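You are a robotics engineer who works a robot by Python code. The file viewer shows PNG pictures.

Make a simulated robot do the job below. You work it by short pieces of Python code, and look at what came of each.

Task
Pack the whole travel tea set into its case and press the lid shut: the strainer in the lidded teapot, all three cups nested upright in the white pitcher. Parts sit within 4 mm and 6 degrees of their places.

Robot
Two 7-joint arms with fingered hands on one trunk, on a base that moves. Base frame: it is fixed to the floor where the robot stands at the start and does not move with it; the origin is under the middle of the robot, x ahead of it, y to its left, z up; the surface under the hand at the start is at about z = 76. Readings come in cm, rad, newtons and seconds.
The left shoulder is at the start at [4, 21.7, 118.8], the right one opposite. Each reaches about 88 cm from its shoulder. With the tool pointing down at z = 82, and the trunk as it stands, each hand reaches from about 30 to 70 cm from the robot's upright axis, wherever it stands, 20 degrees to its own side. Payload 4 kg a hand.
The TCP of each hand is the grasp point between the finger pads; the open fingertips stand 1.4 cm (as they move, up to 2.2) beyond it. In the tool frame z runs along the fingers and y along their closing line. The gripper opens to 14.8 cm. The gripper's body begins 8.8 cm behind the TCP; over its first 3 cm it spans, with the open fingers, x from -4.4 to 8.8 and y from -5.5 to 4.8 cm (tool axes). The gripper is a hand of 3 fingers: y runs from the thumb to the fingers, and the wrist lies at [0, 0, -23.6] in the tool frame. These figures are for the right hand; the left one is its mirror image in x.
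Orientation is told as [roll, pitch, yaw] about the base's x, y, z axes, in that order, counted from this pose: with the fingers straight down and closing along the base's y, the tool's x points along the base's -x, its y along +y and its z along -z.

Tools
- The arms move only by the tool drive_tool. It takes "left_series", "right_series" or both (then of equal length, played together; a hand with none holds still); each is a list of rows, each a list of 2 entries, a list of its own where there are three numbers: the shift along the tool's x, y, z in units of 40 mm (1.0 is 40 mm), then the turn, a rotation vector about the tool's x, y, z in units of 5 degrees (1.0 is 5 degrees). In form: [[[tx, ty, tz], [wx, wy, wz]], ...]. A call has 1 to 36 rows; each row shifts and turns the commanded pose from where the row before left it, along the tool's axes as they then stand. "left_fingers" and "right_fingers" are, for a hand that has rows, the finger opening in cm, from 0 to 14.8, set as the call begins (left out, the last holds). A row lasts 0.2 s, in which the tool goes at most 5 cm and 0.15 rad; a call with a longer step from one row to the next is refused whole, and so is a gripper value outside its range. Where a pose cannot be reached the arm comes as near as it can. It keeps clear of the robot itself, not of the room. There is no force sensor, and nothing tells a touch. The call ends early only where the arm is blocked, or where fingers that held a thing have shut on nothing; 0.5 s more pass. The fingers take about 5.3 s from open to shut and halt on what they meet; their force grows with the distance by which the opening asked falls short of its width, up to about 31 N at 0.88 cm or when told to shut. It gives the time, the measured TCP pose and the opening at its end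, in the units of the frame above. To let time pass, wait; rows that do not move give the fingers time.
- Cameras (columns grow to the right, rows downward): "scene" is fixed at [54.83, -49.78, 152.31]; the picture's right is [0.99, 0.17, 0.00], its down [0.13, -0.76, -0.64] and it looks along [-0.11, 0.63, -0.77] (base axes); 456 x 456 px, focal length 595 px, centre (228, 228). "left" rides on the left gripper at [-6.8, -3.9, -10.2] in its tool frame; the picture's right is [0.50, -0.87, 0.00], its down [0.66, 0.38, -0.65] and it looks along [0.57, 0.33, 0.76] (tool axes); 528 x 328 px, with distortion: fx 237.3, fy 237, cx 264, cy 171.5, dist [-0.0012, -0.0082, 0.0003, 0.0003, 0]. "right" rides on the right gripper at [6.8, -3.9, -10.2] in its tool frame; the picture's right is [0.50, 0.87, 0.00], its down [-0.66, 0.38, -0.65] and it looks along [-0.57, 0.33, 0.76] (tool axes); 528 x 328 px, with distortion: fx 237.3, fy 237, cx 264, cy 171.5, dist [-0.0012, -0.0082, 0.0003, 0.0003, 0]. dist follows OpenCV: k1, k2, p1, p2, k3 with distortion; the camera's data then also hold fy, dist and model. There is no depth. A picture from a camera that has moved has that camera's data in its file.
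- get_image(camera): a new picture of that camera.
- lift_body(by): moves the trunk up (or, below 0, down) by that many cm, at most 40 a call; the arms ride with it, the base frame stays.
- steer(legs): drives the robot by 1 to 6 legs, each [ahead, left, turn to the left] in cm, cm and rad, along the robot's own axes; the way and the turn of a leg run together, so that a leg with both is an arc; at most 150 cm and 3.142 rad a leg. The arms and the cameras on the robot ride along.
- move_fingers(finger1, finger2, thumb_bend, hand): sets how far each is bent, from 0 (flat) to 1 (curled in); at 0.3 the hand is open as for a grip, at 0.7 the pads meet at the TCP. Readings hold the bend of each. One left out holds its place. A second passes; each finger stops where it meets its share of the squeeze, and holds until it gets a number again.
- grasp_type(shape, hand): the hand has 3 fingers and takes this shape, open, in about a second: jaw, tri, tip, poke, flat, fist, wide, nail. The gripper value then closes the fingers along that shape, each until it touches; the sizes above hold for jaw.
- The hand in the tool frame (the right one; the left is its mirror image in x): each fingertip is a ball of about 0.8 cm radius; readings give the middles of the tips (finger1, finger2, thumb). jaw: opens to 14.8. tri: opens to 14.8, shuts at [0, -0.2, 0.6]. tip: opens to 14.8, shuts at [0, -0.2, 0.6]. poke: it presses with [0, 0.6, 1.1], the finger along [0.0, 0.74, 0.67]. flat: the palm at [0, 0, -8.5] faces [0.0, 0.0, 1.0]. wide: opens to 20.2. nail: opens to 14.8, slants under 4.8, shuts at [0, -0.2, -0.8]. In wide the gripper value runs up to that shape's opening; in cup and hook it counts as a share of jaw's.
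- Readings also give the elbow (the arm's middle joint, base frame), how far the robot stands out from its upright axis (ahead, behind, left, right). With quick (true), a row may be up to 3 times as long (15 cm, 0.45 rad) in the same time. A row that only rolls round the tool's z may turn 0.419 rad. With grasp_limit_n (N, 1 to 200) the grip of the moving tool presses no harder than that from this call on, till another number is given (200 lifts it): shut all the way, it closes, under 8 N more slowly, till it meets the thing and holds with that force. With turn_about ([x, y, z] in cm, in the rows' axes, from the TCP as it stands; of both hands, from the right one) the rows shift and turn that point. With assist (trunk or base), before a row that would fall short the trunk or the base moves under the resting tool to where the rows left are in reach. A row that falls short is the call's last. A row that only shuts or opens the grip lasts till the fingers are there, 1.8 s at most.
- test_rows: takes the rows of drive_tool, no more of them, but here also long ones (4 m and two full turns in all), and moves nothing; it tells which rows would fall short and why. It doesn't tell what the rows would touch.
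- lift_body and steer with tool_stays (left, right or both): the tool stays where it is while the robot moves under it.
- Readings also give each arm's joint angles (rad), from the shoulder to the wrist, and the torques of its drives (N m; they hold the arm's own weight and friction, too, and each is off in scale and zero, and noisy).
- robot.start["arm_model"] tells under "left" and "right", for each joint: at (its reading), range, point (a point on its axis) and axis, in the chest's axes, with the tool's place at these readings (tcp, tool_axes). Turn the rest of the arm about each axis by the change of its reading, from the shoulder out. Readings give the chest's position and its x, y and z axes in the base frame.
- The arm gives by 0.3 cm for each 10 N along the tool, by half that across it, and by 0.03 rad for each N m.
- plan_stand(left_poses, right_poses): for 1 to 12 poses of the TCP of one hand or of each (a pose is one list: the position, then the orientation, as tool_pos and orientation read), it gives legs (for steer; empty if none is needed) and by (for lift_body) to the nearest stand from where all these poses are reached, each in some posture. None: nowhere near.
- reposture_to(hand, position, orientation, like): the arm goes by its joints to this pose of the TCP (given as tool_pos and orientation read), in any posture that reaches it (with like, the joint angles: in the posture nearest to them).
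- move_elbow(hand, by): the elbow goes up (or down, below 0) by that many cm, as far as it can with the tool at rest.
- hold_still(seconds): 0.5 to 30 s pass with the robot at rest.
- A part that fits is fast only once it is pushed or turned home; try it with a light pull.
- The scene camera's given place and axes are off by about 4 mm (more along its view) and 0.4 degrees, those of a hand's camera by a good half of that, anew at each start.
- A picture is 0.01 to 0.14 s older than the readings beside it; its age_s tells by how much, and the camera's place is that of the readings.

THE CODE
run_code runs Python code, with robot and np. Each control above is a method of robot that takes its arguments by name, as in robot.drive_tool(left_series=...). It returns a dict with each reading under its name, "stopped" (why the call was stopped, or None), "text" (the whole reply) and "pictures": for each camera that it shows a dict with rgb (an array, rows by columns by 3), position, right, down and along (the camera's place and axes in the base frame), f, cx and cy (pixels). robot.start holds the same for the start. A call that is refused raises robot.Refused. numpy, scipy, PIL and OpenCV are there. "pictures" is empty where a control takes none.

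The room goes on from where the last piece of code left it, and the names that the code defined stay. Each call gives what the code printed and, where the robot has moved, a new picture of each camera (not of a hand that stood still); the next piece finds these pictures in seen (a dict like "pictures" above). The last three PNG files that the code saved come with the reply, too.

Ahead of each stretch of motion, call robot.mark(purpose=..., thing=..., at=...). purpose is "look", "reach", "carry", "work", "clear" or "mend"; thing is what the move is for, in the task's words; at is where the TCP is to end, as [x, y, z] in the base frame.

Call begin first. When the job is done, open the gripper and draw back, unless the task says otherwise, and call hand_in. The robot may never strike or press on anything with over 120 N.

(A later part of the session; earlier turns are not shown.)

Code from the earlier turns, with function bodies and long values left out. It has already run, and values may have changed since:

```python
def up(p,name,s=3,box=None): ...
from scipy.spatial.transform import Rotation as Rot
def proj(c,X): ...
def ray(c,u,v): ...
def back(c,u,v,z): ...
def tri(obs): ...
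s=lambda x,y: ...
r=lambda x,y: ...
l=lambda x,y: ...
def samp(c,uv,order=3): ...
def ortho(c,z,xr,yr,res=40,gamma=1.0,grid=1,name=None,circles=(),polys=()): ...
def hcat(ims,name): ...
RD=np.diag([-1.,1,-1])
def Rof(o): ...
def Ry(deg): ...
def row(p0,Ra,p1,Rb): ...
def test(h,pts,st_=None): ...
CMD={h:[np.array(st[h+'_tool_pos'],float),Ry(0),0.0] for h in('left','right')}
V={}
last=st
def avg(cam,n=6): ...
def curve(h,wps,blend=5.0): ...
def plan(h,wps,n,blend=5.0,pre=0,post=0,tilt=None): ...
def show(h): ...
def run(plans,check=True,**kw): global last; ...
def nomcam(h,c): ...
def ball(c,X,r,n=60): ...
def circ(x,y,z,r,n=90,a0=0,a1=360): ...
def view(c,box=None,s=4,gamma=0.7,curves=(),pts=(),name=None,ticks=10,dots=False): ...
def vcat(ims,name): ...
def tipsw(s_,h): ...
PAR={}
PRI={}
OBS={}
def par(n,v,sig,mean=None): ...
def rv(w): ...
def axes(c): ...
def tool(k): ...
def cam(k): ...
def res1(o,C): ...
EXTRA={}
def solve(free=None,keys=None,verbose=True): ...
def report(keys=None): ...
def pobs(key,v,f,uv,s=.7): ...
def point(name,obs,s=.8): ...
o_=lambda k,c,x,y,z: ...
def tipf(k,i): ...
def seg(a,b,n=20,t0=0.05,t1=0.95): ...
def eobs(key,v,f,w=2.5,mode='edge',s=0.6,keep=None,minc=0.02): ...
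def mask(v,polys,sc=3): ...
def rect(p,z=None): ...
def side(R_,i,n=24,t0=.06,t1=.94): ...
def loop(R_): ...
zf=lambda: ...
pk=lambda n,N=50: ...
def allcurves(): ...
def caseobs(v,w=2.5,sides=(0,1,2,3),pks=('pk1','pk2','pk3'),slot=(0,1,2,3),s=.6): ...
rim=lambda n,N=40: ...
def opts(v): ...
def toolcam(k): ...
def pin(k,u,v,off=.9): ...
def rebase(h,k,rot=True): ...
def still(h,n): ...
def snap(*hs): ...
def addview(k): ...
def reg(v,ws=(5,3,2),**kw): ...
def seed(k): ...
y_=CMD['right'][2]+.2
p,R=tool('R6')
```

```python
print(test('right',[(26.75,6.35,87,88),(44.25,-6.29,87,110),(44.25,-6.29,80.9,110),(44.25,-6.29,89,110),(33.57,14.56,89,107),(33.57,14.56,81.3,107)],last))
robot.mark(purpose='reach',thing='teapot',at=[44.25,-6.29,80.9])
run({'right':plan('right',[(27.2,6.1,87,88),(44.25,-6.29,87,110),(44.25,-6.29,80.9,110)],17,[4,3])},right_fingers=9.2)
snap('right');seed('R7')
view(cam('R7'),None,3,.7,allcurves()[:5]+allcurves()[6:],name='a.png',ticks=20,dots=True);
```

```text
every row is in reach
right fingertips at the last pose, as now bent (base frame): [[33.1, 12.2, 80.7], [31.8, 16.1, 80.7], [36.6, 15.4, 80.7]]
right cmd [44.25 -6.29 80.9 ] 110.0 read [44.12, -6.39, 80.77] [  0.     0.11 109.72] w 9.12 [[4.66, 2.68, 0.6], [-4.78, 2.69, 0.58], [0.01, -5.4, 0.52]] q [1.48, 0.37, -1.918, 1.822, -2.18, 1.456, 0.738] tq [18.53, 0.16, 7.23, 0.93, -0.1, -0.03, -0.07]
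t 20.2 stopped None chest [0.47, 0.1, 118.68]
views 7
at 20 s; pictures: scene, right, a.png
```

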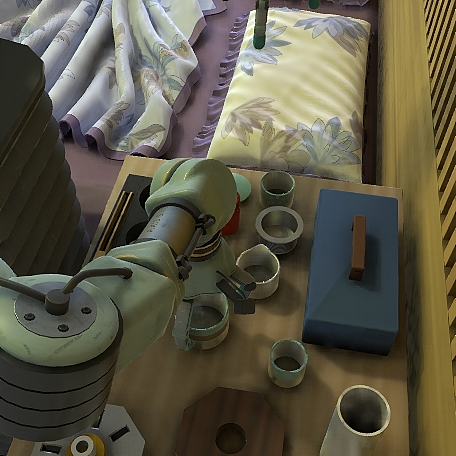

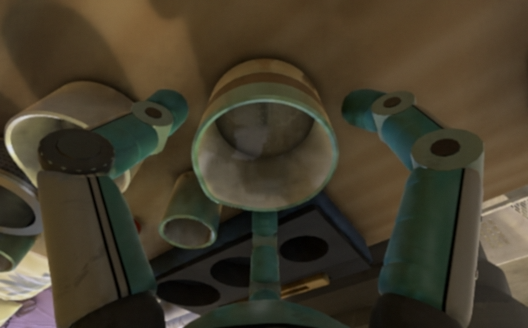

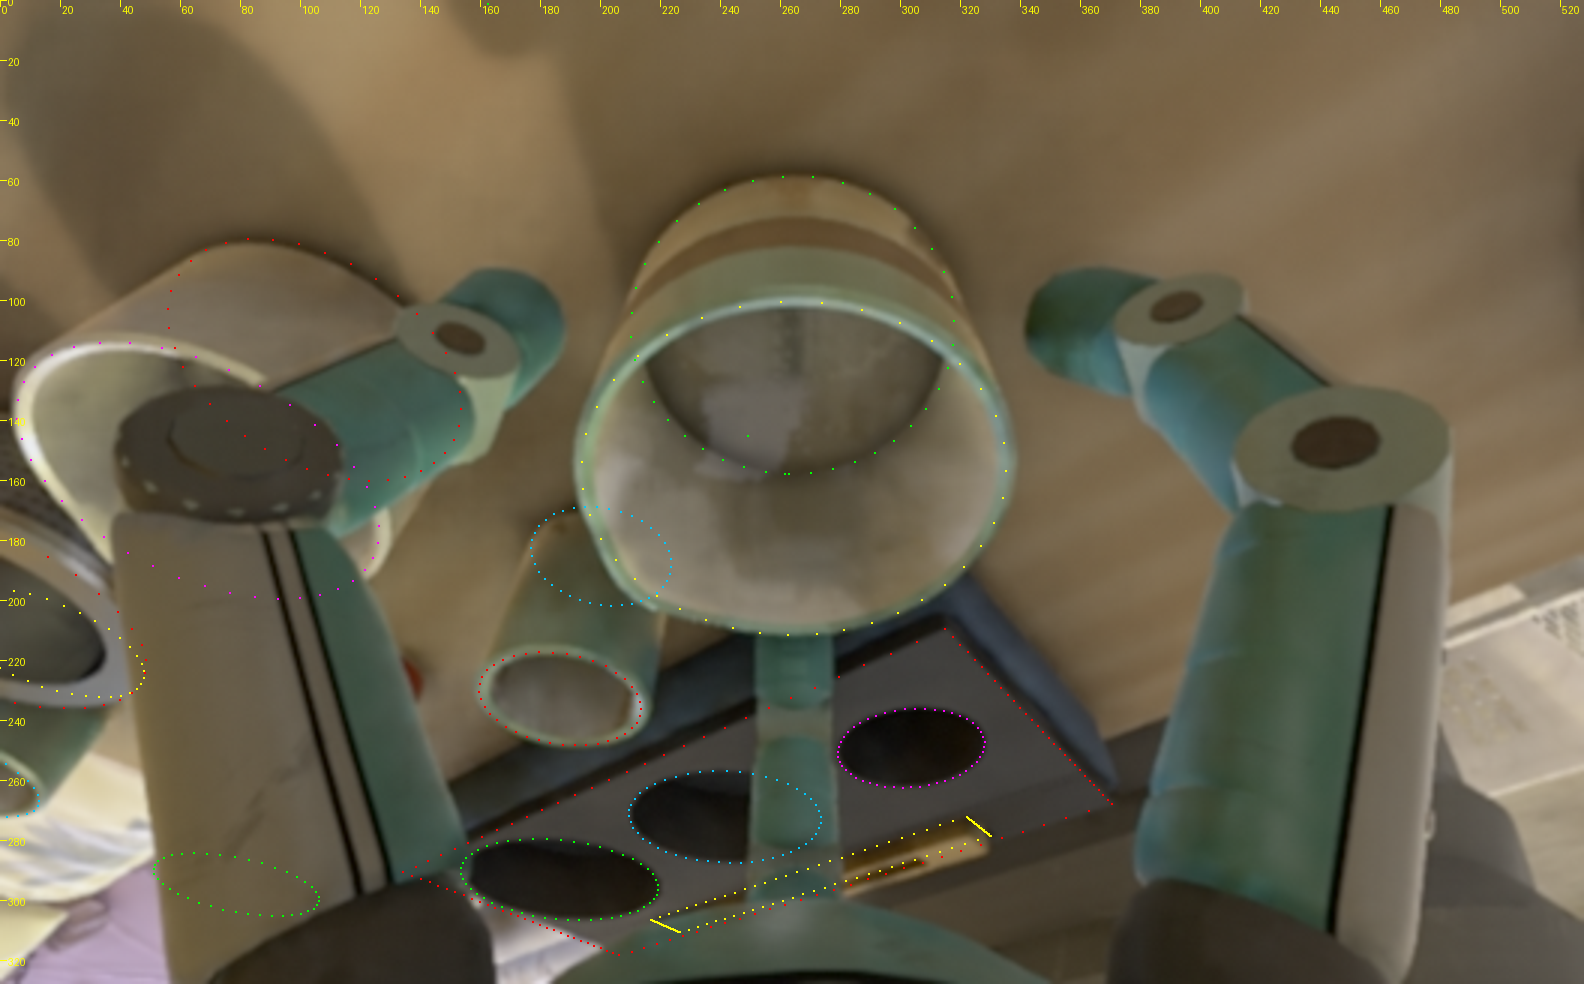

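```python
mask('R7',[[(170,984),(110,520),(115,420),(270,380),(400,310),(470,265),(565,300),(560,370),(490,470),(350,540),(500,984)],[(1110,984),(1135,830),(1235,520),(1125,400),(1020,350),(1040,275),(1230,265),(1450,410),(1440,984)],[(740,984),(752,645),(835,645),(850,984)]])
def cmdprior(k,s=.08,off=(0,0,0)): EXTRA['c'+k]=lambda:(tool(k)[0]-V[k]['cp']-off)/s
cmdprior('R3');cmdprior('R7');cmdprior('R1',off=(-.14,.08,.21));cmdprior('R0',.12,off=(-.14,.08,.21))
def rimobs(n,v,w=3,s=1.2): eobs(n+':'+v,v,lambda c,n=n:rim(n),w,'ridge',s=s)
for k in [k for k in OBS if k[-2:] in('R4','R5','R6')]: del OBS[k]
def act(): 
    vs={o['v'] for o in OBS.values()}; return [n for n in PAR if not(n.startswith('v_') and n[2:] not in vs) and not n.startswith('h')]
for it in range(2):
    caseobs('R7',2.5,slot=(),sides=(0,3),s=.9)
    for n in('pot','pit','cA'): rimobs(n,'R7')
    eobs('strn:R7','R7',lambda c:rim('strn'),4.5,s=1.2,keep=lambda uv:uv[:,1]>225)
    solve(act(),verbose=it==1)
for k in('R0','R1','R3','R7'): print(k,tool(k)[0].round(2),V[k]['cp'].round(2),V[k]['tp'],np.degrees(Rot.from_matrix(tool(k)[1]@RD).as_euler('xyz')).round(2))
x,y,z,r_=PAR['pot']
hcat([ortho(cam(k),z,(39,49.5),(-11,-.5),70,.7,circles=[(x,y,r_+.12),(x,y,4.2)]) for k in('R7','S1')],'a.png')
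```

```text
m_scene [-0.0184 -0.4241  0.4537 -0.003   0.0071 -0.0011] +- [0.169 0.165 0.188 0.002 0.002 0.002]
m_left [-0.0266 -0.1075 -0.2379  0.0012  0.0021 -0.0011] +- [0.135 0.136 0.139 0.003 0.003 0.003]
b_left [ 0.0266 -0.0279  0.0254 -0.0003 -0.      0.0005] +- [0.087 0.092 0.089 0.002 0.002 0.002]
m_right [-0.0587 -0.0202 -0.0812  0.0011  0.0021 -0.    ] +- [0.036 0.036 0.063 0.002 0.002 0.002]
b_right [-0.0258  0.0305 -0.0144  0.0002  0.0014  0.0007] +- [0.065 0.065 0.065 0.002 0.002 0.002]
v_R0 [-0.2086 -0.0136 -0.002  -0.0005  0.0013  0.0009] +- [0.076 0.074 0.077 0.002 0.002 0.002]
v_L0 [ 0.051  -0.0387  0.0175 -0.0006 -0.0001  0.0003] +- [0.107 0.111 0.118 0.003 0.003 0.002]
v_R1 [-0.0821 -0.0182 -0.0067  0.0003  0.0003  0.0028] +- [0.073 0.07  0.07  0.002 0.002 0.002]
v_L1 [ 0.0089 -0.0241  0.0396 -0.0001  0.0001  0.0008] +- [0.102 0.112 0.111 0.003 0.003 0.002]
tab [76.] +- [0.5]
foam [31.85  6.84 -2.67  5.73 11.91 79.34] +- [0.06 0.06 0.16 0.03 0.04 0.07]
pk1 [33.56 14.56  3.81] +- [0.06 0.07 0.01]
pk2 [33.14  6.02  3.32] +- [0.05 0.06 0.01]
pk3 [32.78 -1.44  2.23] +- [0.05 0.05 0.01]
slot [27.43  7.08 -2.68  0.92  7.61] +- [0.06 0.06 0.16 0.01 0.03]
tongs [ 33.7  -16.37 -92.99   0.76   7.47  77.18] +- [0.06 0.06 0.22 0.02 0.04 0.12]
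cA [42.57  2.48 80.97  1.92] +- [0.05 0.07 0.08 0.02]
cB [ 56.93 -11.29  80.84   2.32] +- [0.07 0.07 0.09 0.02]
cC [51.94 20.11 80.62  2.75] +- [0.09 0.19 0.19 0.03]
pit [50.98  2.86 80.43  3.13] +- [0.06 0.07 0.08 0.02]
pot [44.26 -6.31 81.62  3.61] +- [0.05 0.05 0.07 0.02]
strn [53.27 11.54 80.16  3.84] +- [0.07 0.11 0.11 0.02]
cad [44.5  13.04 83.22  2.02] +- [0.07 0.19 0.22 0.03]
v_R3 [ 0.193   0.0031  0.0079  0.0006 -0.0003 -0.0011] +- [0.072 0.072 0.072 0.002 0.003 0.002]
v_R7 [ 0.0397  0.0974 -0.0315  0.0001  0.0019 -0.001 ] +- [0.072 0.068 0.068 0.002 0.002 0.002]
R0 [ 44.19  -9.51 105.22] [ 44.28  -9.6  105.17] [ 44.14  -9.67 105.1 ] [ 0.08  0.21 -0.11]
R1 [ 32.63 -16.2   85.21] [ 32.8 -16.3  85. ] [ 32.56 -16.36  85.13] [-0.13  0.15 -3.12]
R3 [26.96  6.37 82.02] [26.97  6.4  82.  ] [26.68  6.43 81.88] [ 0.39 -0.01 87.38]
R7 [44.27 -6.3  80.93] [44.25 -6.29 80.9 ] [44.12 -6.39 80.77] [  0.15   0.03 109.92]
at 20 s; pictures: a.png
```

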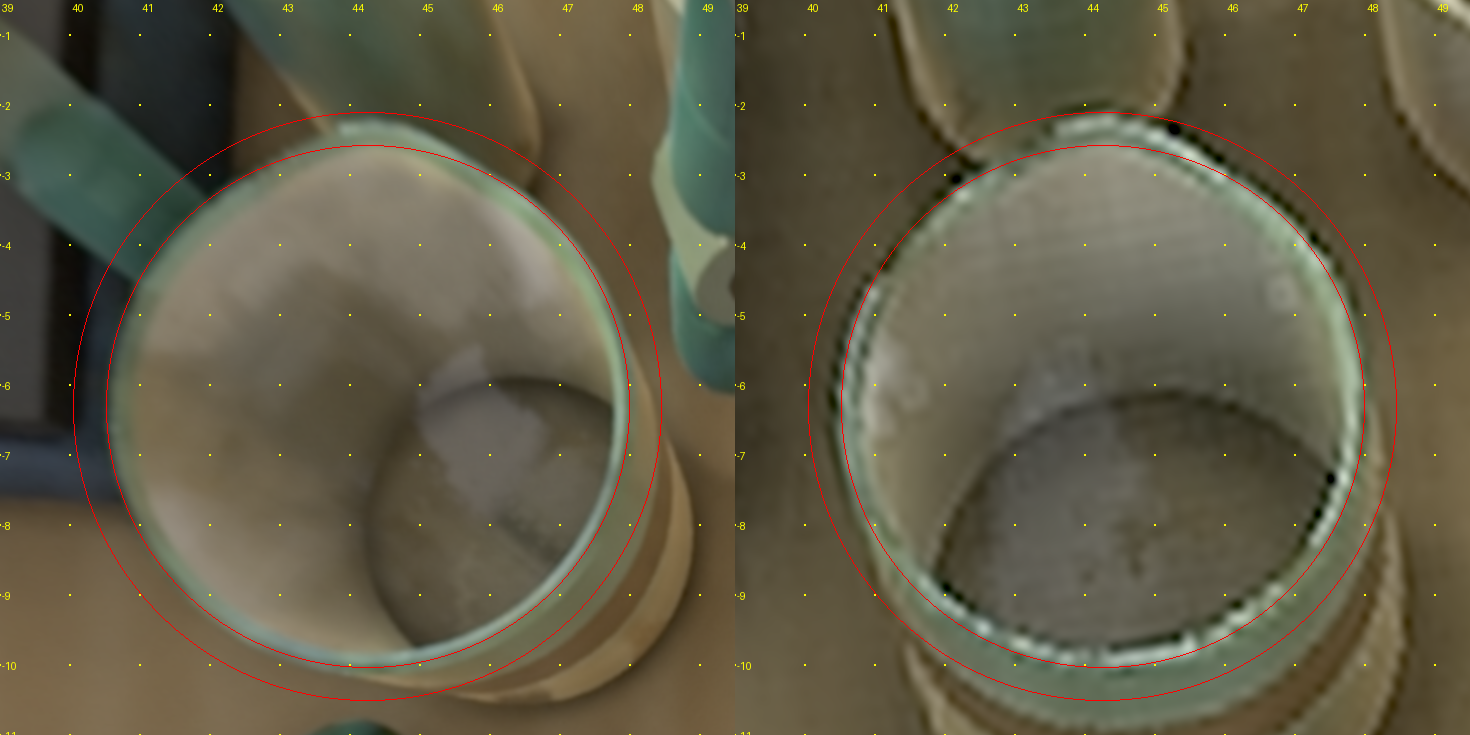

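```python
robot.mark(purpose='reach',thing='teapot',at=[44.25,-6.29,80.9])
run({'right':still('right',1)},check=False,right_fingers=0,grasp_limit_n=10)
assert 6.6<last['right_grip_width']<7.8
snap('right')
robot.mark(purpose='carry',thing='teapot',at=[33.56,14.56,81.4])
run({'right':plan('right',[(44.25,-6.29,88.2,110),(33.56,14.56,88.2,107.3),(33.56,14.56,84.9,107.3)],17,[3,2.5])})
snap('right');seed('R9');seed('R8')
def held(k,h): p,R=tool(k); return lambda X:p+np.atleast_2d(X)@R.T
p,R=tool('R7'); hp=R.T@(PAR['pot'][:3]-p); print(hp)
ims=[]
for k in('R8','R9'):
    T=held(k,0); ims.append(view(cam(k),(60,0,470,260),3.5,.6,allcurves()[:5]+[T(circ(*hp,3.61,40)),T(circ(hp[0],hp[1],hp[2]+5.5,3.72,40))],ticks=20,dots=True))
ims[0].save('a.png');ims[1].save('b.png')
```

```text
right cmd [44.25 -6.29 80.9 ] 110.0 read [44.21, -6.42, 80.75] [ -0.11   0.11 109.72] w 7.01 [[3.84, 2.24, 0.67], [-3.56, 2.1, 0.62], [-0.02, -4.3, 0.6]] q [1.48, 0.37, -1.918, 1.82, -2.182, 1.454, 0.737] tq [19.64, 0.28, 7.05, 1.61, -0.18, 0.09, 0.08]
t 21.7 stopped None chest [0.49, 0.1, 118.68]
views 8
right cmd [33.56 14.56 84.9 ] 107.3 read [33.45, 14.53, 84.95] [  0.06  -0.29 107.49] w 6.93 [[3.85, 2.29, 0.65], [-3.56, 2.1, 0.62], [-0.02, -4.3, 0.6]] q [1.487, -0.176, -1.822, 1.71, -2.168, 1.602, 1.131] tq [17.42, -0.8, 7.38, 0.87, -0.15, -0.08, -0.05]
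t 25.7 stopped None chest [0.47, 0.33, 118.82]
views 9
[ 0.00328007  0.01954478 -0.6877471 ]
at 26 s; pictures: scene, right, a.png, b.png
```

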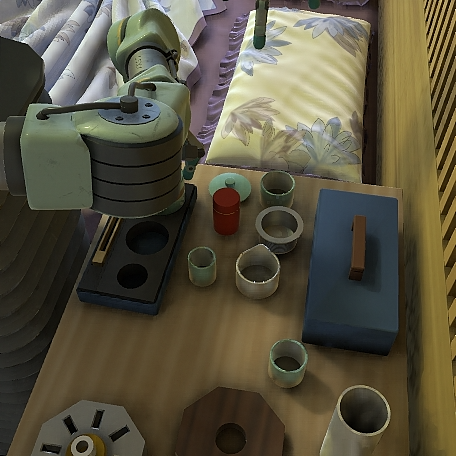

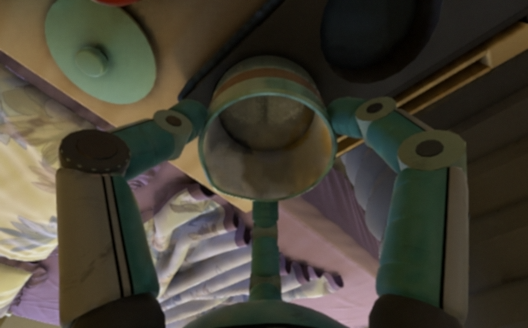

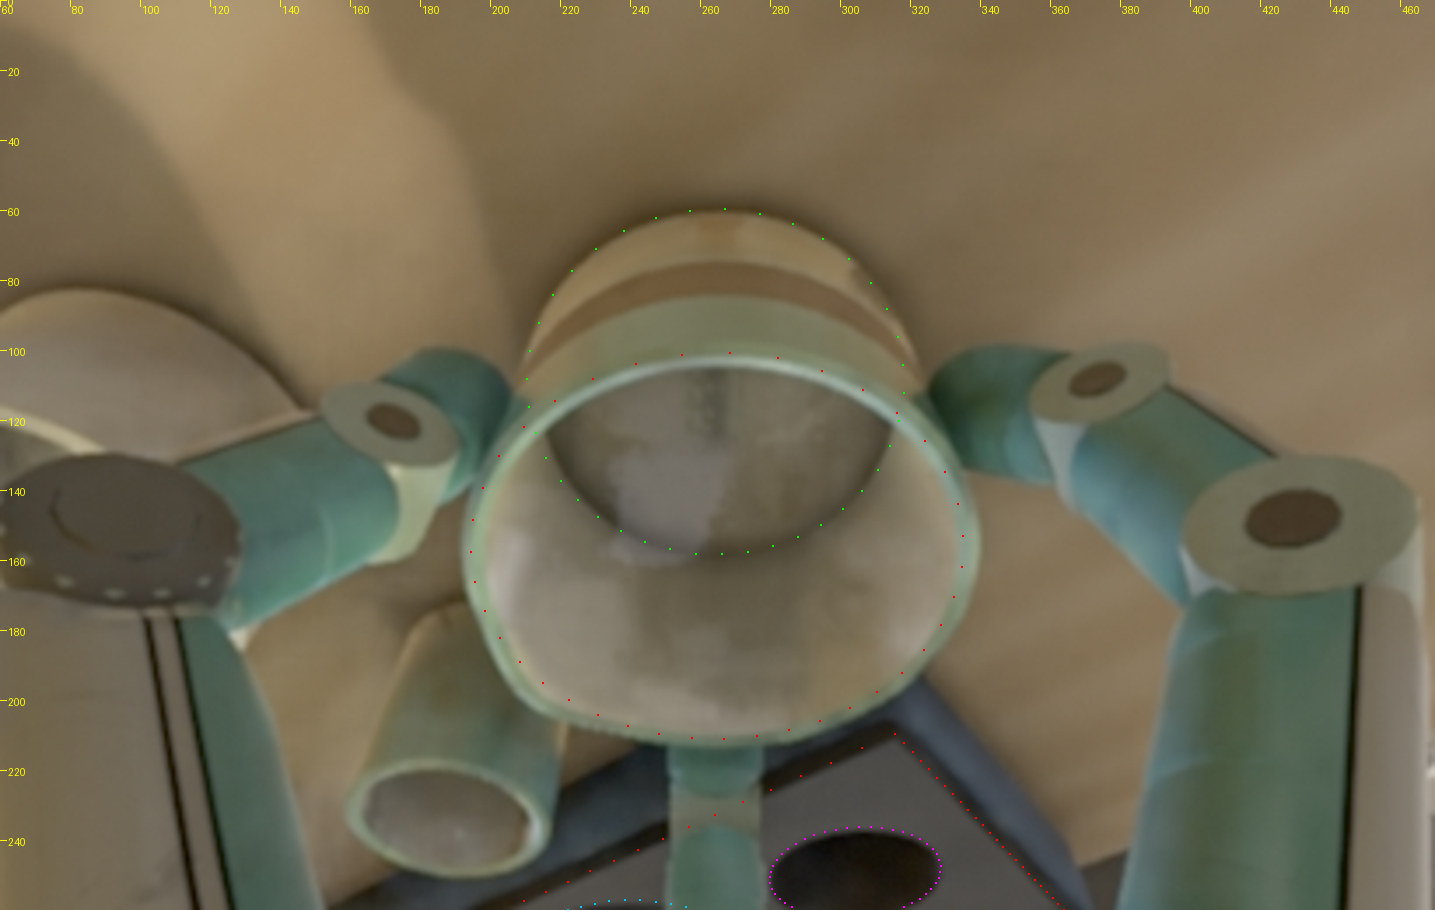

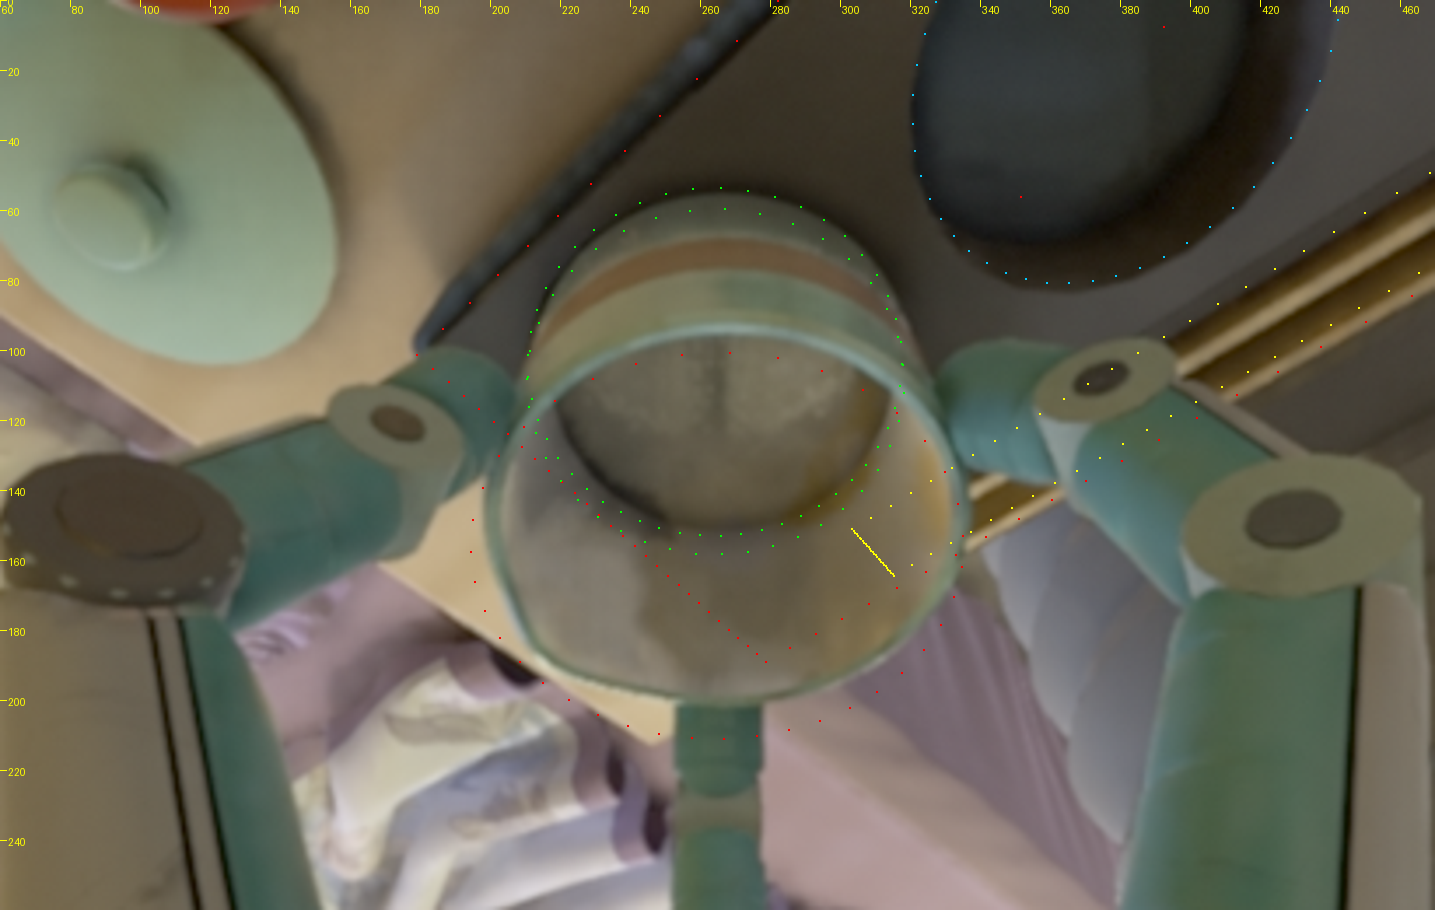

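```python
snap('right');seed('R10')
gm=[[(170,984),(170,500),(180,400),(330,385),(460,330),(560,295),(620,320),(650,210),(800,155),(940,210),(980,300),(1170,290),(1400,410),(1400,984)]]
mask('R10',gm)
reg('R10',ws=(3,2),sides=(0,),slot=(),pks=('pk2',),s=1.)
def hcirc(k,n,dz,r,N=40,a0=0,a1=351):
    q=PAR[n];p,R=tool(k); return p+(q[:3]+circ(0,0,dz,r,N,a0,a1)@rv(np.radians(np.r_[q[3:5],0])).T)@R.T
def hworld(k,n,dz): return hcirc(k,n,dz,0,1)[0]
def hfit(k,n,curves,ws=(5,3,2),r=None):
    m=V[k].pop('mask',None);keys=[]
    for w in ws:
        keys=[]
        for j,(dz,rr,a0,a1,mode) in enumerate(curves):
            key='%s%d:%s'%(n,j,k); eobs(key,k,lambda c,a=(dz,rr,40,a0,a1):hcirc(k,n,*a),w,mode,s=.8)
            if key in OBS: keys.append(key)
        solve([n],keys,False)
    report(keys)
    for key in keys: del OBS[key]
    if m is not None: V[k]['mask']=m
    print(k,n,PAR[n].round(2))
# band edges and base from the picture before the grip
par('hpot',[*hp,0,0],[.5,.5,1,3,3]); par('hb',[1.95,3.4,5.5,3.72],[.5,.5,.5,.1]);m=V['R7'].pop('mask')
for w in(3,2):
    for j in range(3): eobs('hb%d'%j,'R7',lambda c,j=j:hcirc('R7','hpot',PAR['hb'][j],PAR['hb'][3],40,-85,25),w)
    solve(['hb'],['hb0','hb1','hb2'])
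report(['hb0','hb1','hb2']);V['R7']['mask']=m
for j in range(3): del OBS['hb%d'%j]
hb=PAR['hb'].copy(); potc=[(0,3.61,-120,150,'ridge')]+[(hb[j],hb[3],-85,25,'edge') for j in range(3)]
hfit('R7','hpot',potc,(3,2));hfit('R8','hpot',potc,(3,2))
PAR['hpot'][:]=[.03,.08,.15,0,0]
hfit('R9','hpot',potc,(4,3,2));hfit('R10','hpot',potc,(4,3,2))
print('rim',hworld('R10','hpot',0),'bottom',hworld('R10','hpot',5.52),PAR['pk1'],zf())
view(cam('R10'),(160,0,460,220),5,.6,allcurves()[:4]+[hcirc('R10','hpot',c[0],c[1],40,c[2],c[3]) for c in potc],ticks=20,dots=True,name='a.png')
view(cam('S10'),(130,170,210,240),10,.5,allcurves()[:4],dots=True,name='b.png');
```

```text
views 10
R10 tool [33.66 14.45 84.95] [  0.12  -0.46 107.4 ]
pk2:R10 0.06/0.17; foam0:R10 0.24/0.24
hb [1.63 2.97 5.4  3.81] +- [0.04 0.04 0.05 0.01]
hb [1.6  2.93 5.36 3.83] +- [0.04 0.04 0.05 0.01]
hb0 -0.04/0.09; hb1 0.01/0.12; hb2 0.02/0.06
hpot0:R7 0.01/0.19; hpot1:R7 -0.00/0.10; hpot2:R7 -0.01/0.11; hpot3:R7 -0.01/0.09
R7 hpot [ 0.    0.03 -0.67  0.17 -0.09]
hpot0:R8 -0.05/0.22; hpot1:R8 -0.02/0.05; hpot2:R8 0.08/0.16; hpot3:R8 0.00/0.06
R8 hpot [-0.04  0.1  -0.77  0.08 -0.15]
hpot0:R9 -0.01/0.23; hpot1:R9 -0.02/0.08; hpot2:R9 0.18/0.18; hpot3:R9 -0.02/0.07
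R9 hpot [0.06 0.15 0.07 0.15 0.04]
hpot0:R10 0.01/0.19; hpot1:R10 -0.02/0.08; hpot2:R10 0.18/0.19; hpot3:R10 -0.02/0.03
R10 hpot [0.06 0.15 0.08 0.14 0.04]
rim [33.53353045 14.35219534 84.87165618] bottom [33.52297727 14.39045843 79.35179888] [33.56374142 14.56342709  3.81273268] 79.34065524398977
at 26 s; pictures: a.png, b.png
```

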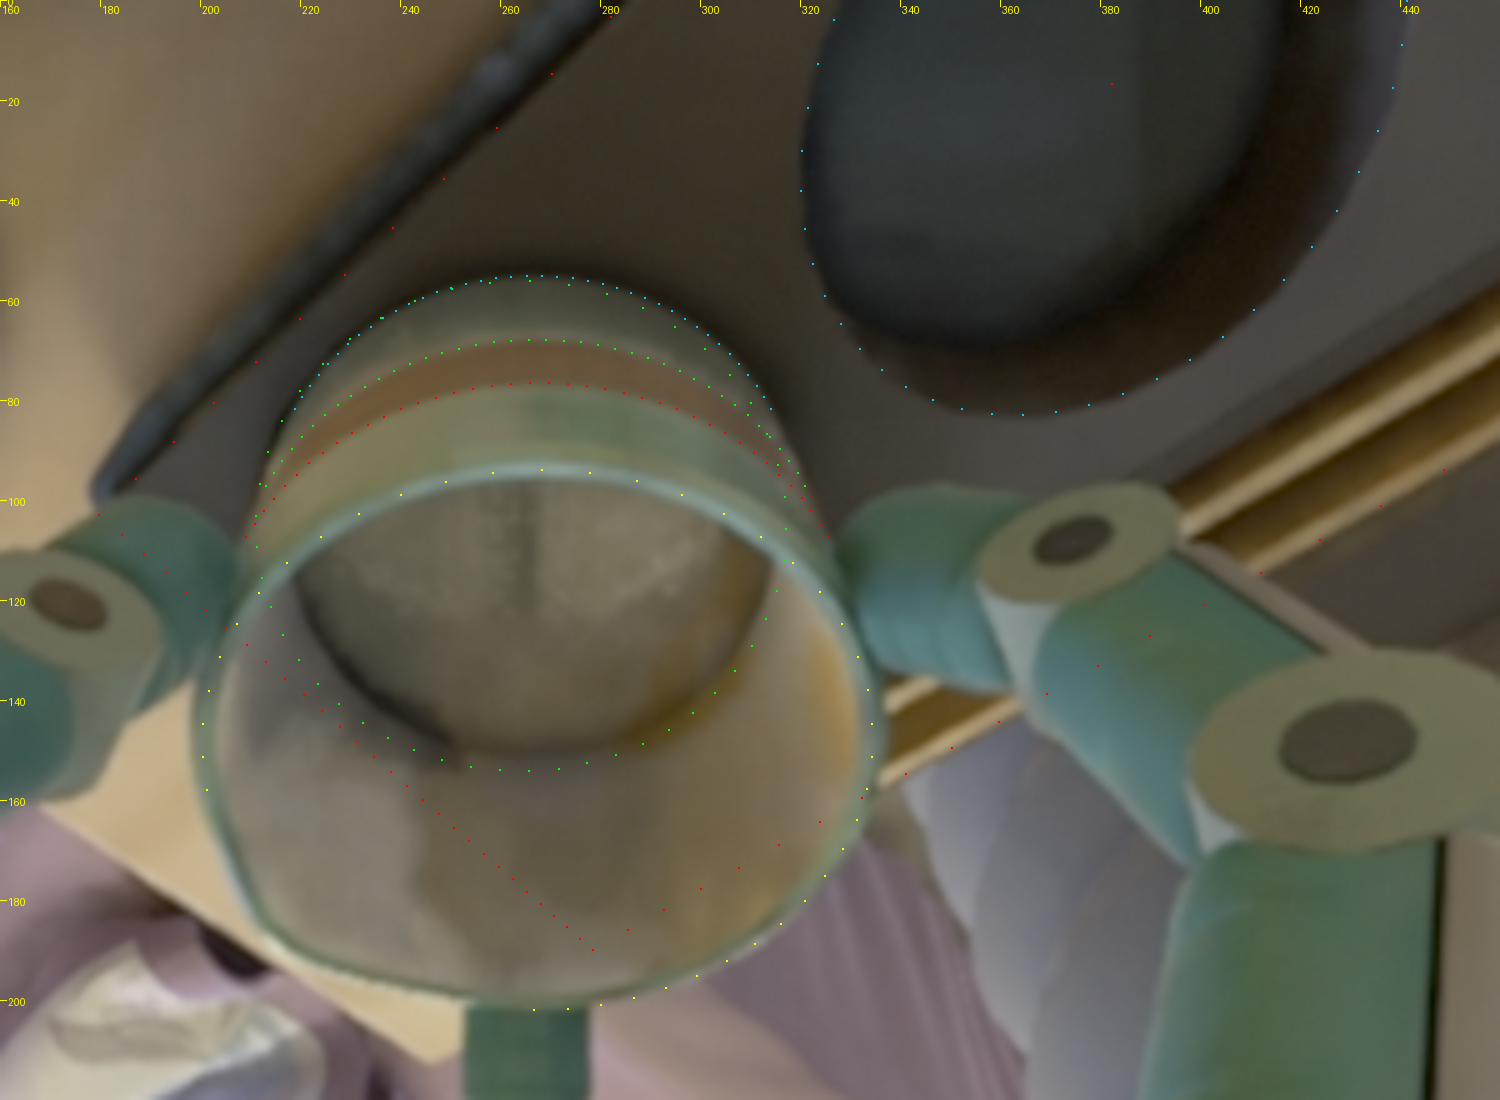

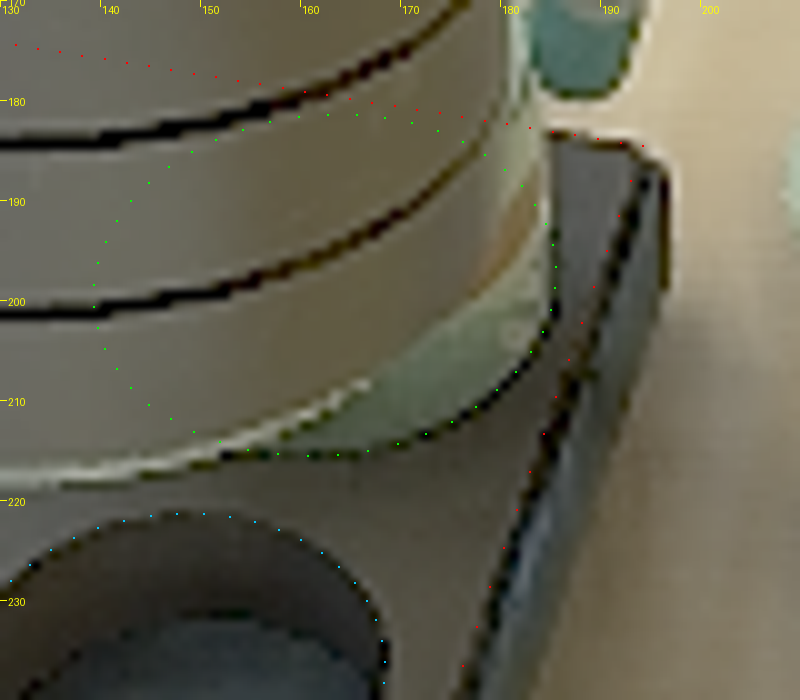

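```python
rebase('right','R10',False)
p=CMD['right'][0]; y_=CMD['right'][2]; x,y=p[0]+.03,p[1]+.17
robot.mark(purpose='carry',thing='teapot',at=[x,y,82.15])
a=plan('right',[(x,y,p[2]-.03,y_)],2); sv=CMD['right']; CMD['right']=a[1]; b=plan('right',[(x,y,82.15,y_)],7); CMD['right']=sv
run({'right':(a[0]+b[0],b[1])})
snap('right');seed('R11');mask('R11',gm)
reg('R11',ws=(3,2),sides=(0,),slot=(),pks=('pk2',),s=1.)
hfit('R11','hpot',potc[:2],(4,3,2))
print('rim',hworld('R11','hpot',0),'bottom',hworld('R11','hpot',5.52))
view(cam('R11'),(160,0,460,220),4,.6,allcurves()[:4]+[hcirc('R11','hpot',c[0],c[1],40,c[2],c[3]) for c in potc],ticks=20,dots=True,name='a.png');
```

```text
rebase right [ 0.1  -0.11  0.05] [0.4  0.25 0.1 ]
right cmd [33.69 14.62 82.15] 107.3 read [33.47, 14.73, 82.17] [  0.06  -0.29 107.49] w 6.92 [[3.85, 2.29, 0.65], [-3.68, 2.22, 0.66], [0.01, -4.23, 0.58]] q [1.436, -0.187, -1.861, 1.672, -2.199, 1.567, 1.133] tq [15.07, -1.87, 6.38, 0.84, -0.02, -0.02, 0.04]
t 27.8 stopped None chest [0.44, 0.31, 118.82]
views 11
R11 tool [33.68 14.62 82.25] [  0.13  -0.47 107.41]
pk2:R11 -0.00/0.16; foam0:R11 -0.34/0.45
hpot0:R11 -0.04/0.16; hpot1:R11 0.08/0.08
R11 hpot [0.04 0.19 0.05 0.24 0.62]
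rim [33.50692877 14.52032292 82.19527899] bottom [33.52135883 14.50968139 76.67530811]
at 28 s; pictures: scene, right, a.png
```

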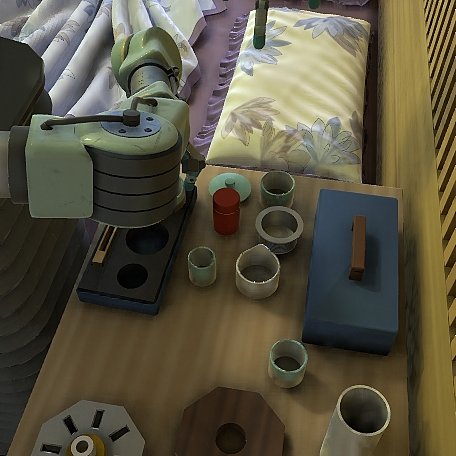

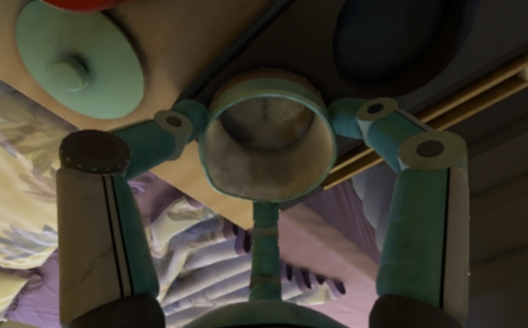

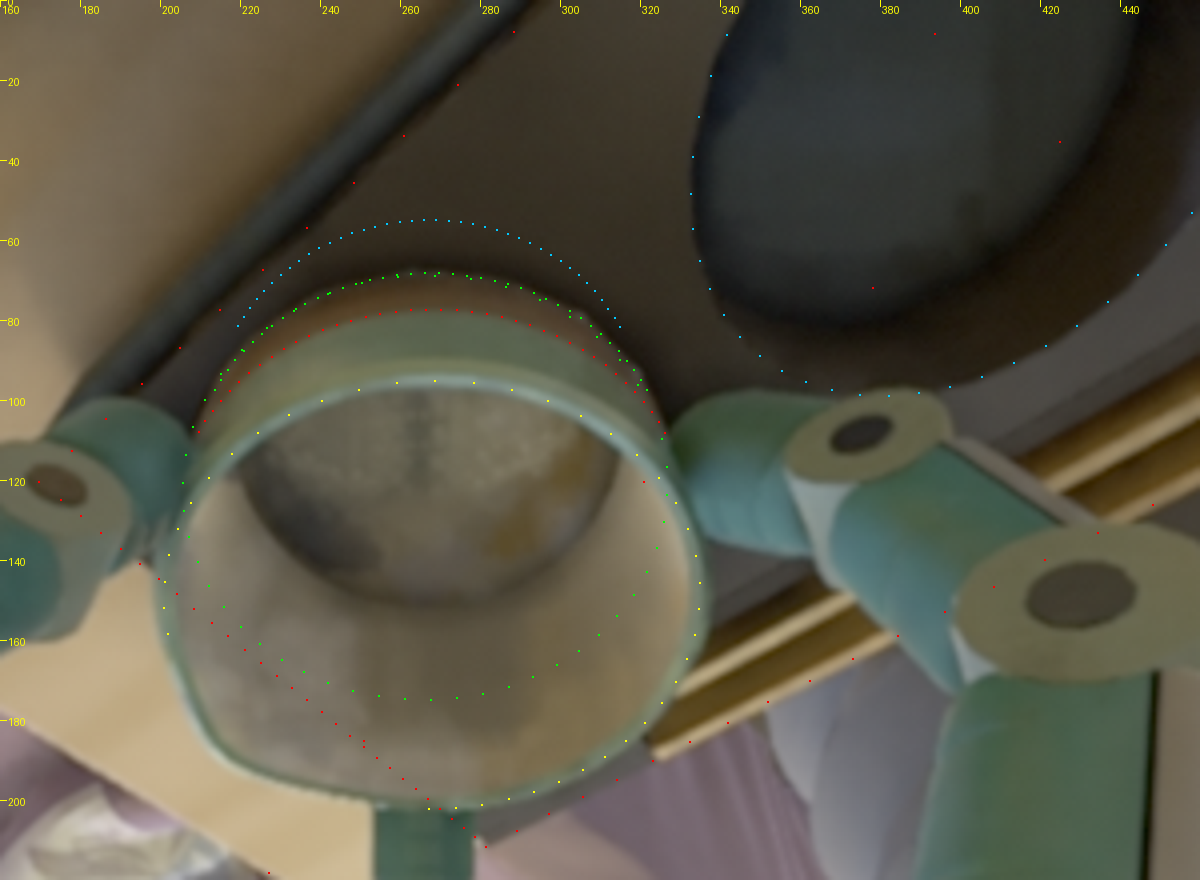

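```python
cS,cR=cam('S1'),cam('R0')
s=lambda x,y:(cS,80+x/4,150+y/4)
r=lambda x,y:(cR,180+x/4,y/4)
print(tri([s(962,157),r(660,775)]),tri([s(1272,725),r(120,748)]),tri([s(1270,195),r(520,903)]),tri([s(888,768),r(238,498)]))
print(back(*s(888,768),76.12),back(*s(1228,822),76.12))
par('lid',[65.0,6.1,-1,6.05,12.25,82.0],[1,1,4,.5,.5,1]);PAR['tab'][:]=76.12;PRI['tab']=(np.array([76.12]),np.array([.1]))
par('tl',[43.85,21.15,76.9,3.8],[1,1,1,.5]);par('knob',[78.55,.85],[1,.3])
cv=[loop(rect(PAR['lid'])),loop(rect(PAR['lid'],76.12)),circ(*PAR['tl'],40),circ(*PAR['tl'][:2],*PAR['knob'],20)]
hcat([view(cS,(200,165,410,365),5,.6,cv,dots=True),view(cR,(195,110,365,240),5,.6,cv,dots=True)],'a.png')
hcat([view(cam('R9'),(30,0,180,120),5,.7,cv[2:],dots=True),view(cam('L0'),(200,0,300,60),5,.7,cv[2:],dots=True),view(cam('R3'),(0,120,80,220),5,.7,cv[2:],dots=True)],'b.png')
```

```text
(array([59.01, 17.93, 82.42]), [array([-0.1,  0.6]), array([0.3, 0.4])]) (array([70.92, -6.17, 82.2 ]), [array([-0.5,  0.9]), array([0.3, 0.6])]) (array([71.33, 18.52, 81.98]), [array([ 0., -0.]), array([-0., -0.])]) (array([58.83, -6.27, 76.04]), [array([ 0.2, -0.3]), array([-0.1, -0.3])])
[58.79414907 -6.36458885 76.12      ] [70.81669153 -6.47927397 76.12      ]
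at 28 s; pictures: a.png, b.png
```

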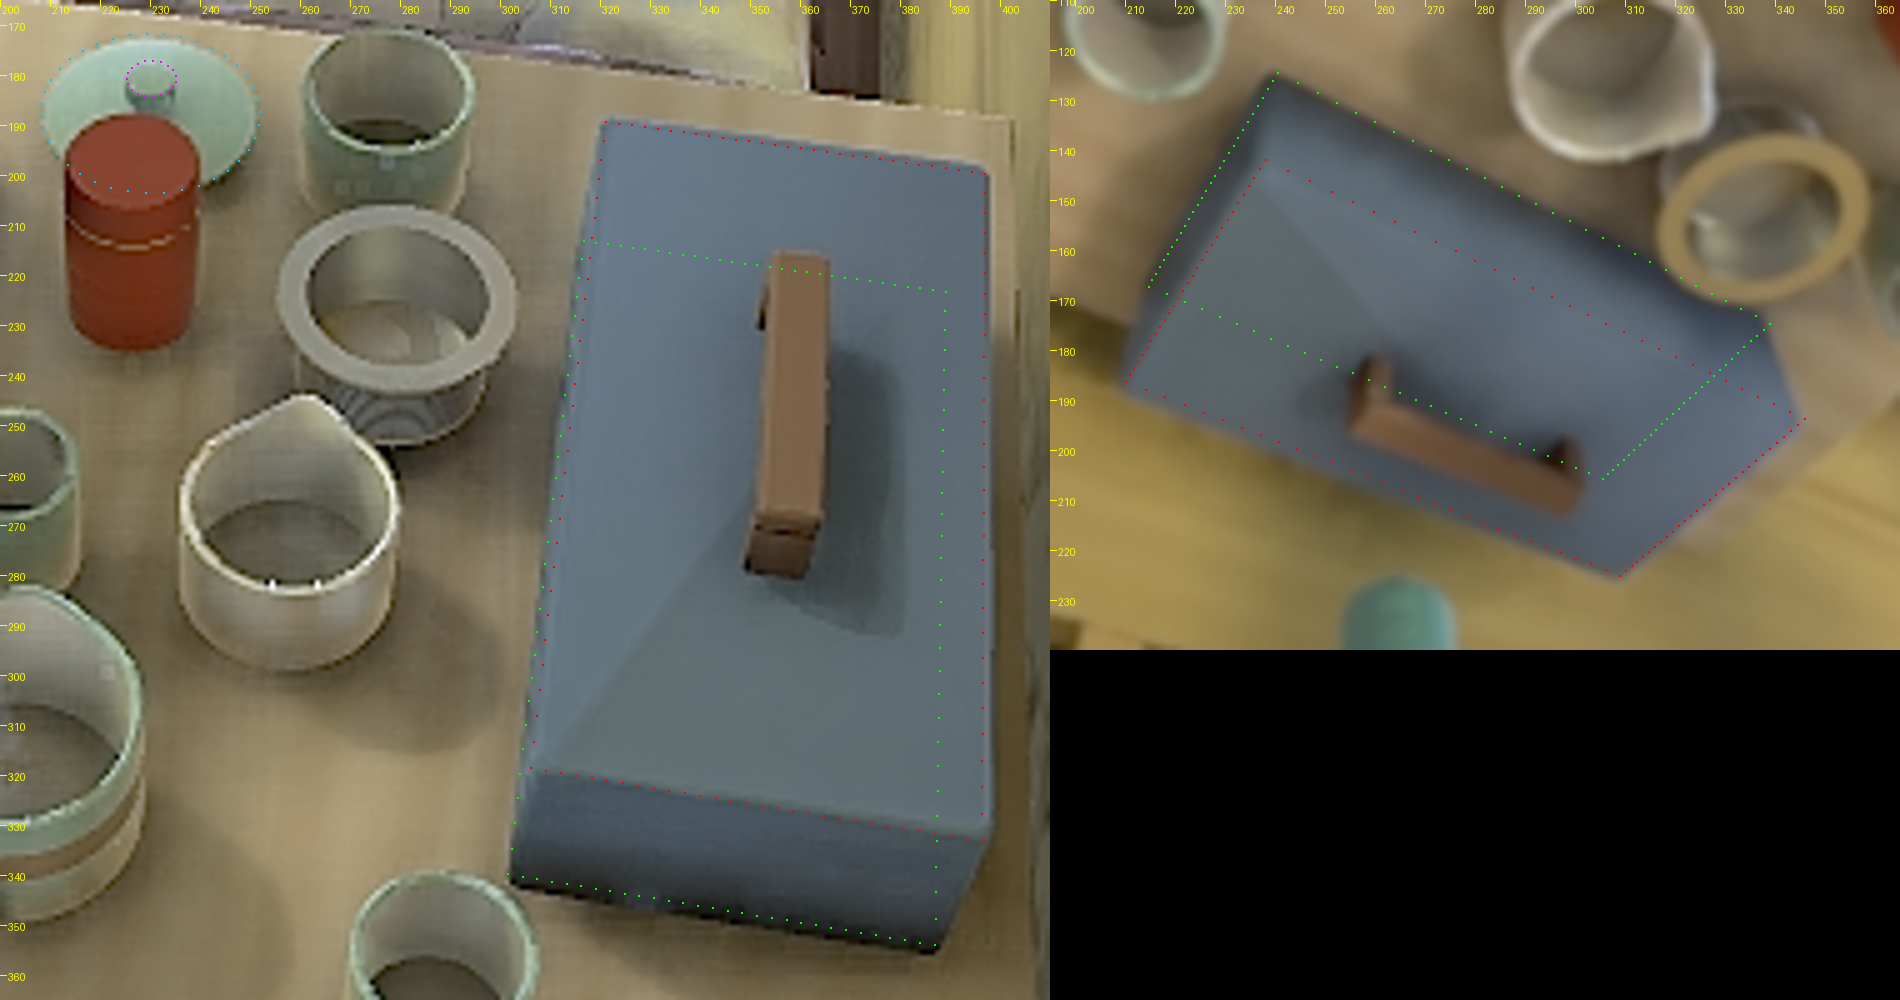

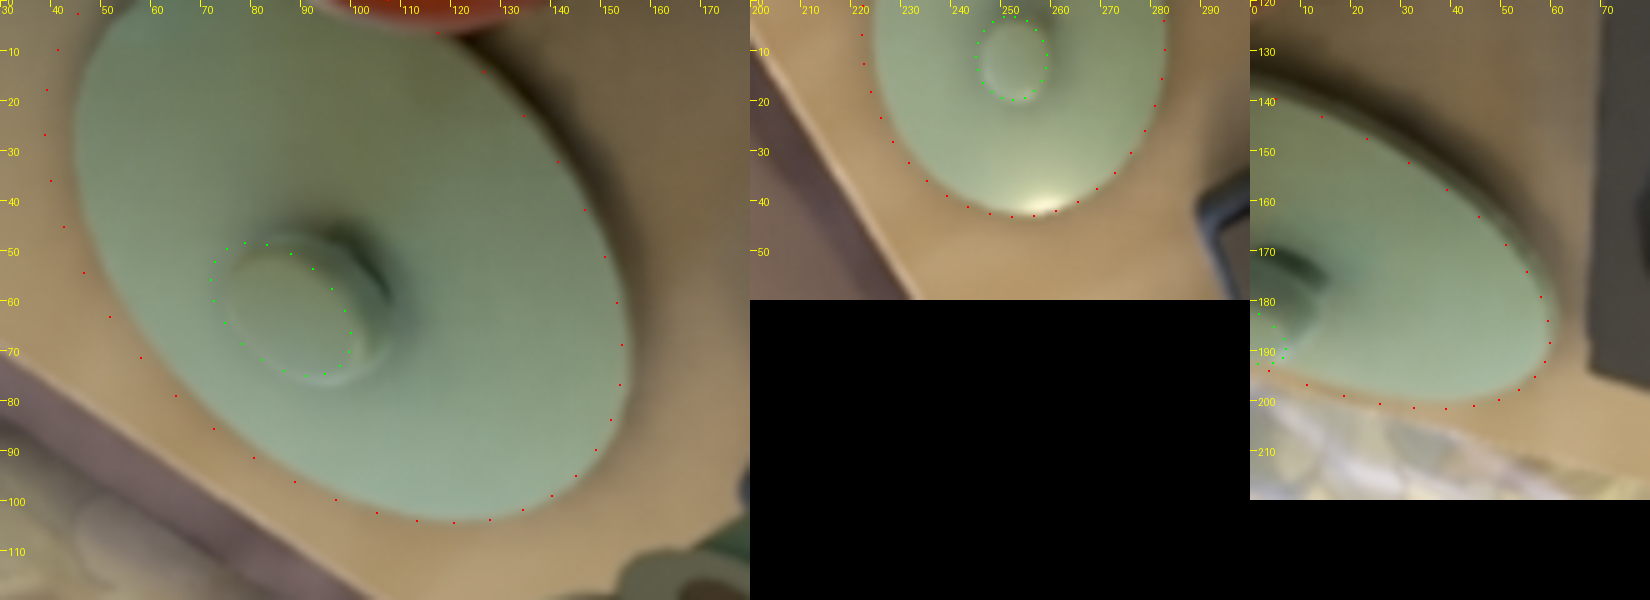

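```python
p=CMD['right'][0].copy()
robot.mark(purpose='clear',thing='teapot',at=list(map(float,p)))
run({'right':still('right',1)},check=False,right_fingers=8.4)
snap('right')
robot.mark(purpose='reach',thing='white pitcher',at=[51.0,2.82,79.9])
run({'right':plan('right',[(p[0],p[1],87.2,107.3),(51.03,2.8,87.2,117),(51.03,2.8,79.9,117)],16,[2.5,3])})
snap('right');seed('R13');seed('R12');mask('R12',gm)
reg('R12',ws=(3,2),sides=(0,),slot=(),pks=('pk2',),s=1.);hfit('R12','hpot',potc[:2],(4,3,2));print('rim',hworld('R12','hpot',0))
view(cam('R13'),None,3,.7,allcurves()[:5]+allcurves()[6:],name='a.png',ticks=20,dots=True);
```

```text
right cmd [33.69 14.62 82.15] 107.3 read [33.45, 14.72, 82.07] [  0.17   0.11 107.49] w 8.47 [[4.42, 2.58, 0.58], [-4.26, 2.56, 0.59], [0.04, -4.99, 0.59]] q [1.436, -0.194, -1.868, 1.665, -2.197, 1.571, 1.133] tq [17.46, -2.38, 6.69, 1.35, 0.07, 0.05, -0.03]
t 29.0 stopped None chest [0.45, 0.32, 118.82]
views 12
right cmd [51.03  2.8  79.9 ] 117.0 read [50.82, 2.74, 79.68] [  0.17   0.   116.83] w 8.48 [[4.42, 2.58, 0.58], [-4.26, 2.56, 0.59], [0.04, -4.99, 0.59]] q [1.454, 0.072, -1.908, 1.332, -2.018, 1.429, 0.41] tq [20.38, -1.13, 7.04, 0.82, -0.17, -0.07, 0.04]
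t 32.6 stopped None chest [0.47, 0.25, 118.68]
views 13
R12 tool [33.63 14.6  82.02] [  0.27   0.09 107.34]
pk2:R12 0.10/0.22; foam0:R12 -0.37/0.37
hpot0:R12 0.00/0.21; hpot1:R12 -0.00/0.13
R12 hpot [ 0.04  0.13 -0.17  0.19  0.25]
rim [33.5115681  14.52463519 82.19112945]
at 33 s; pictures: scene, right, a.png
```

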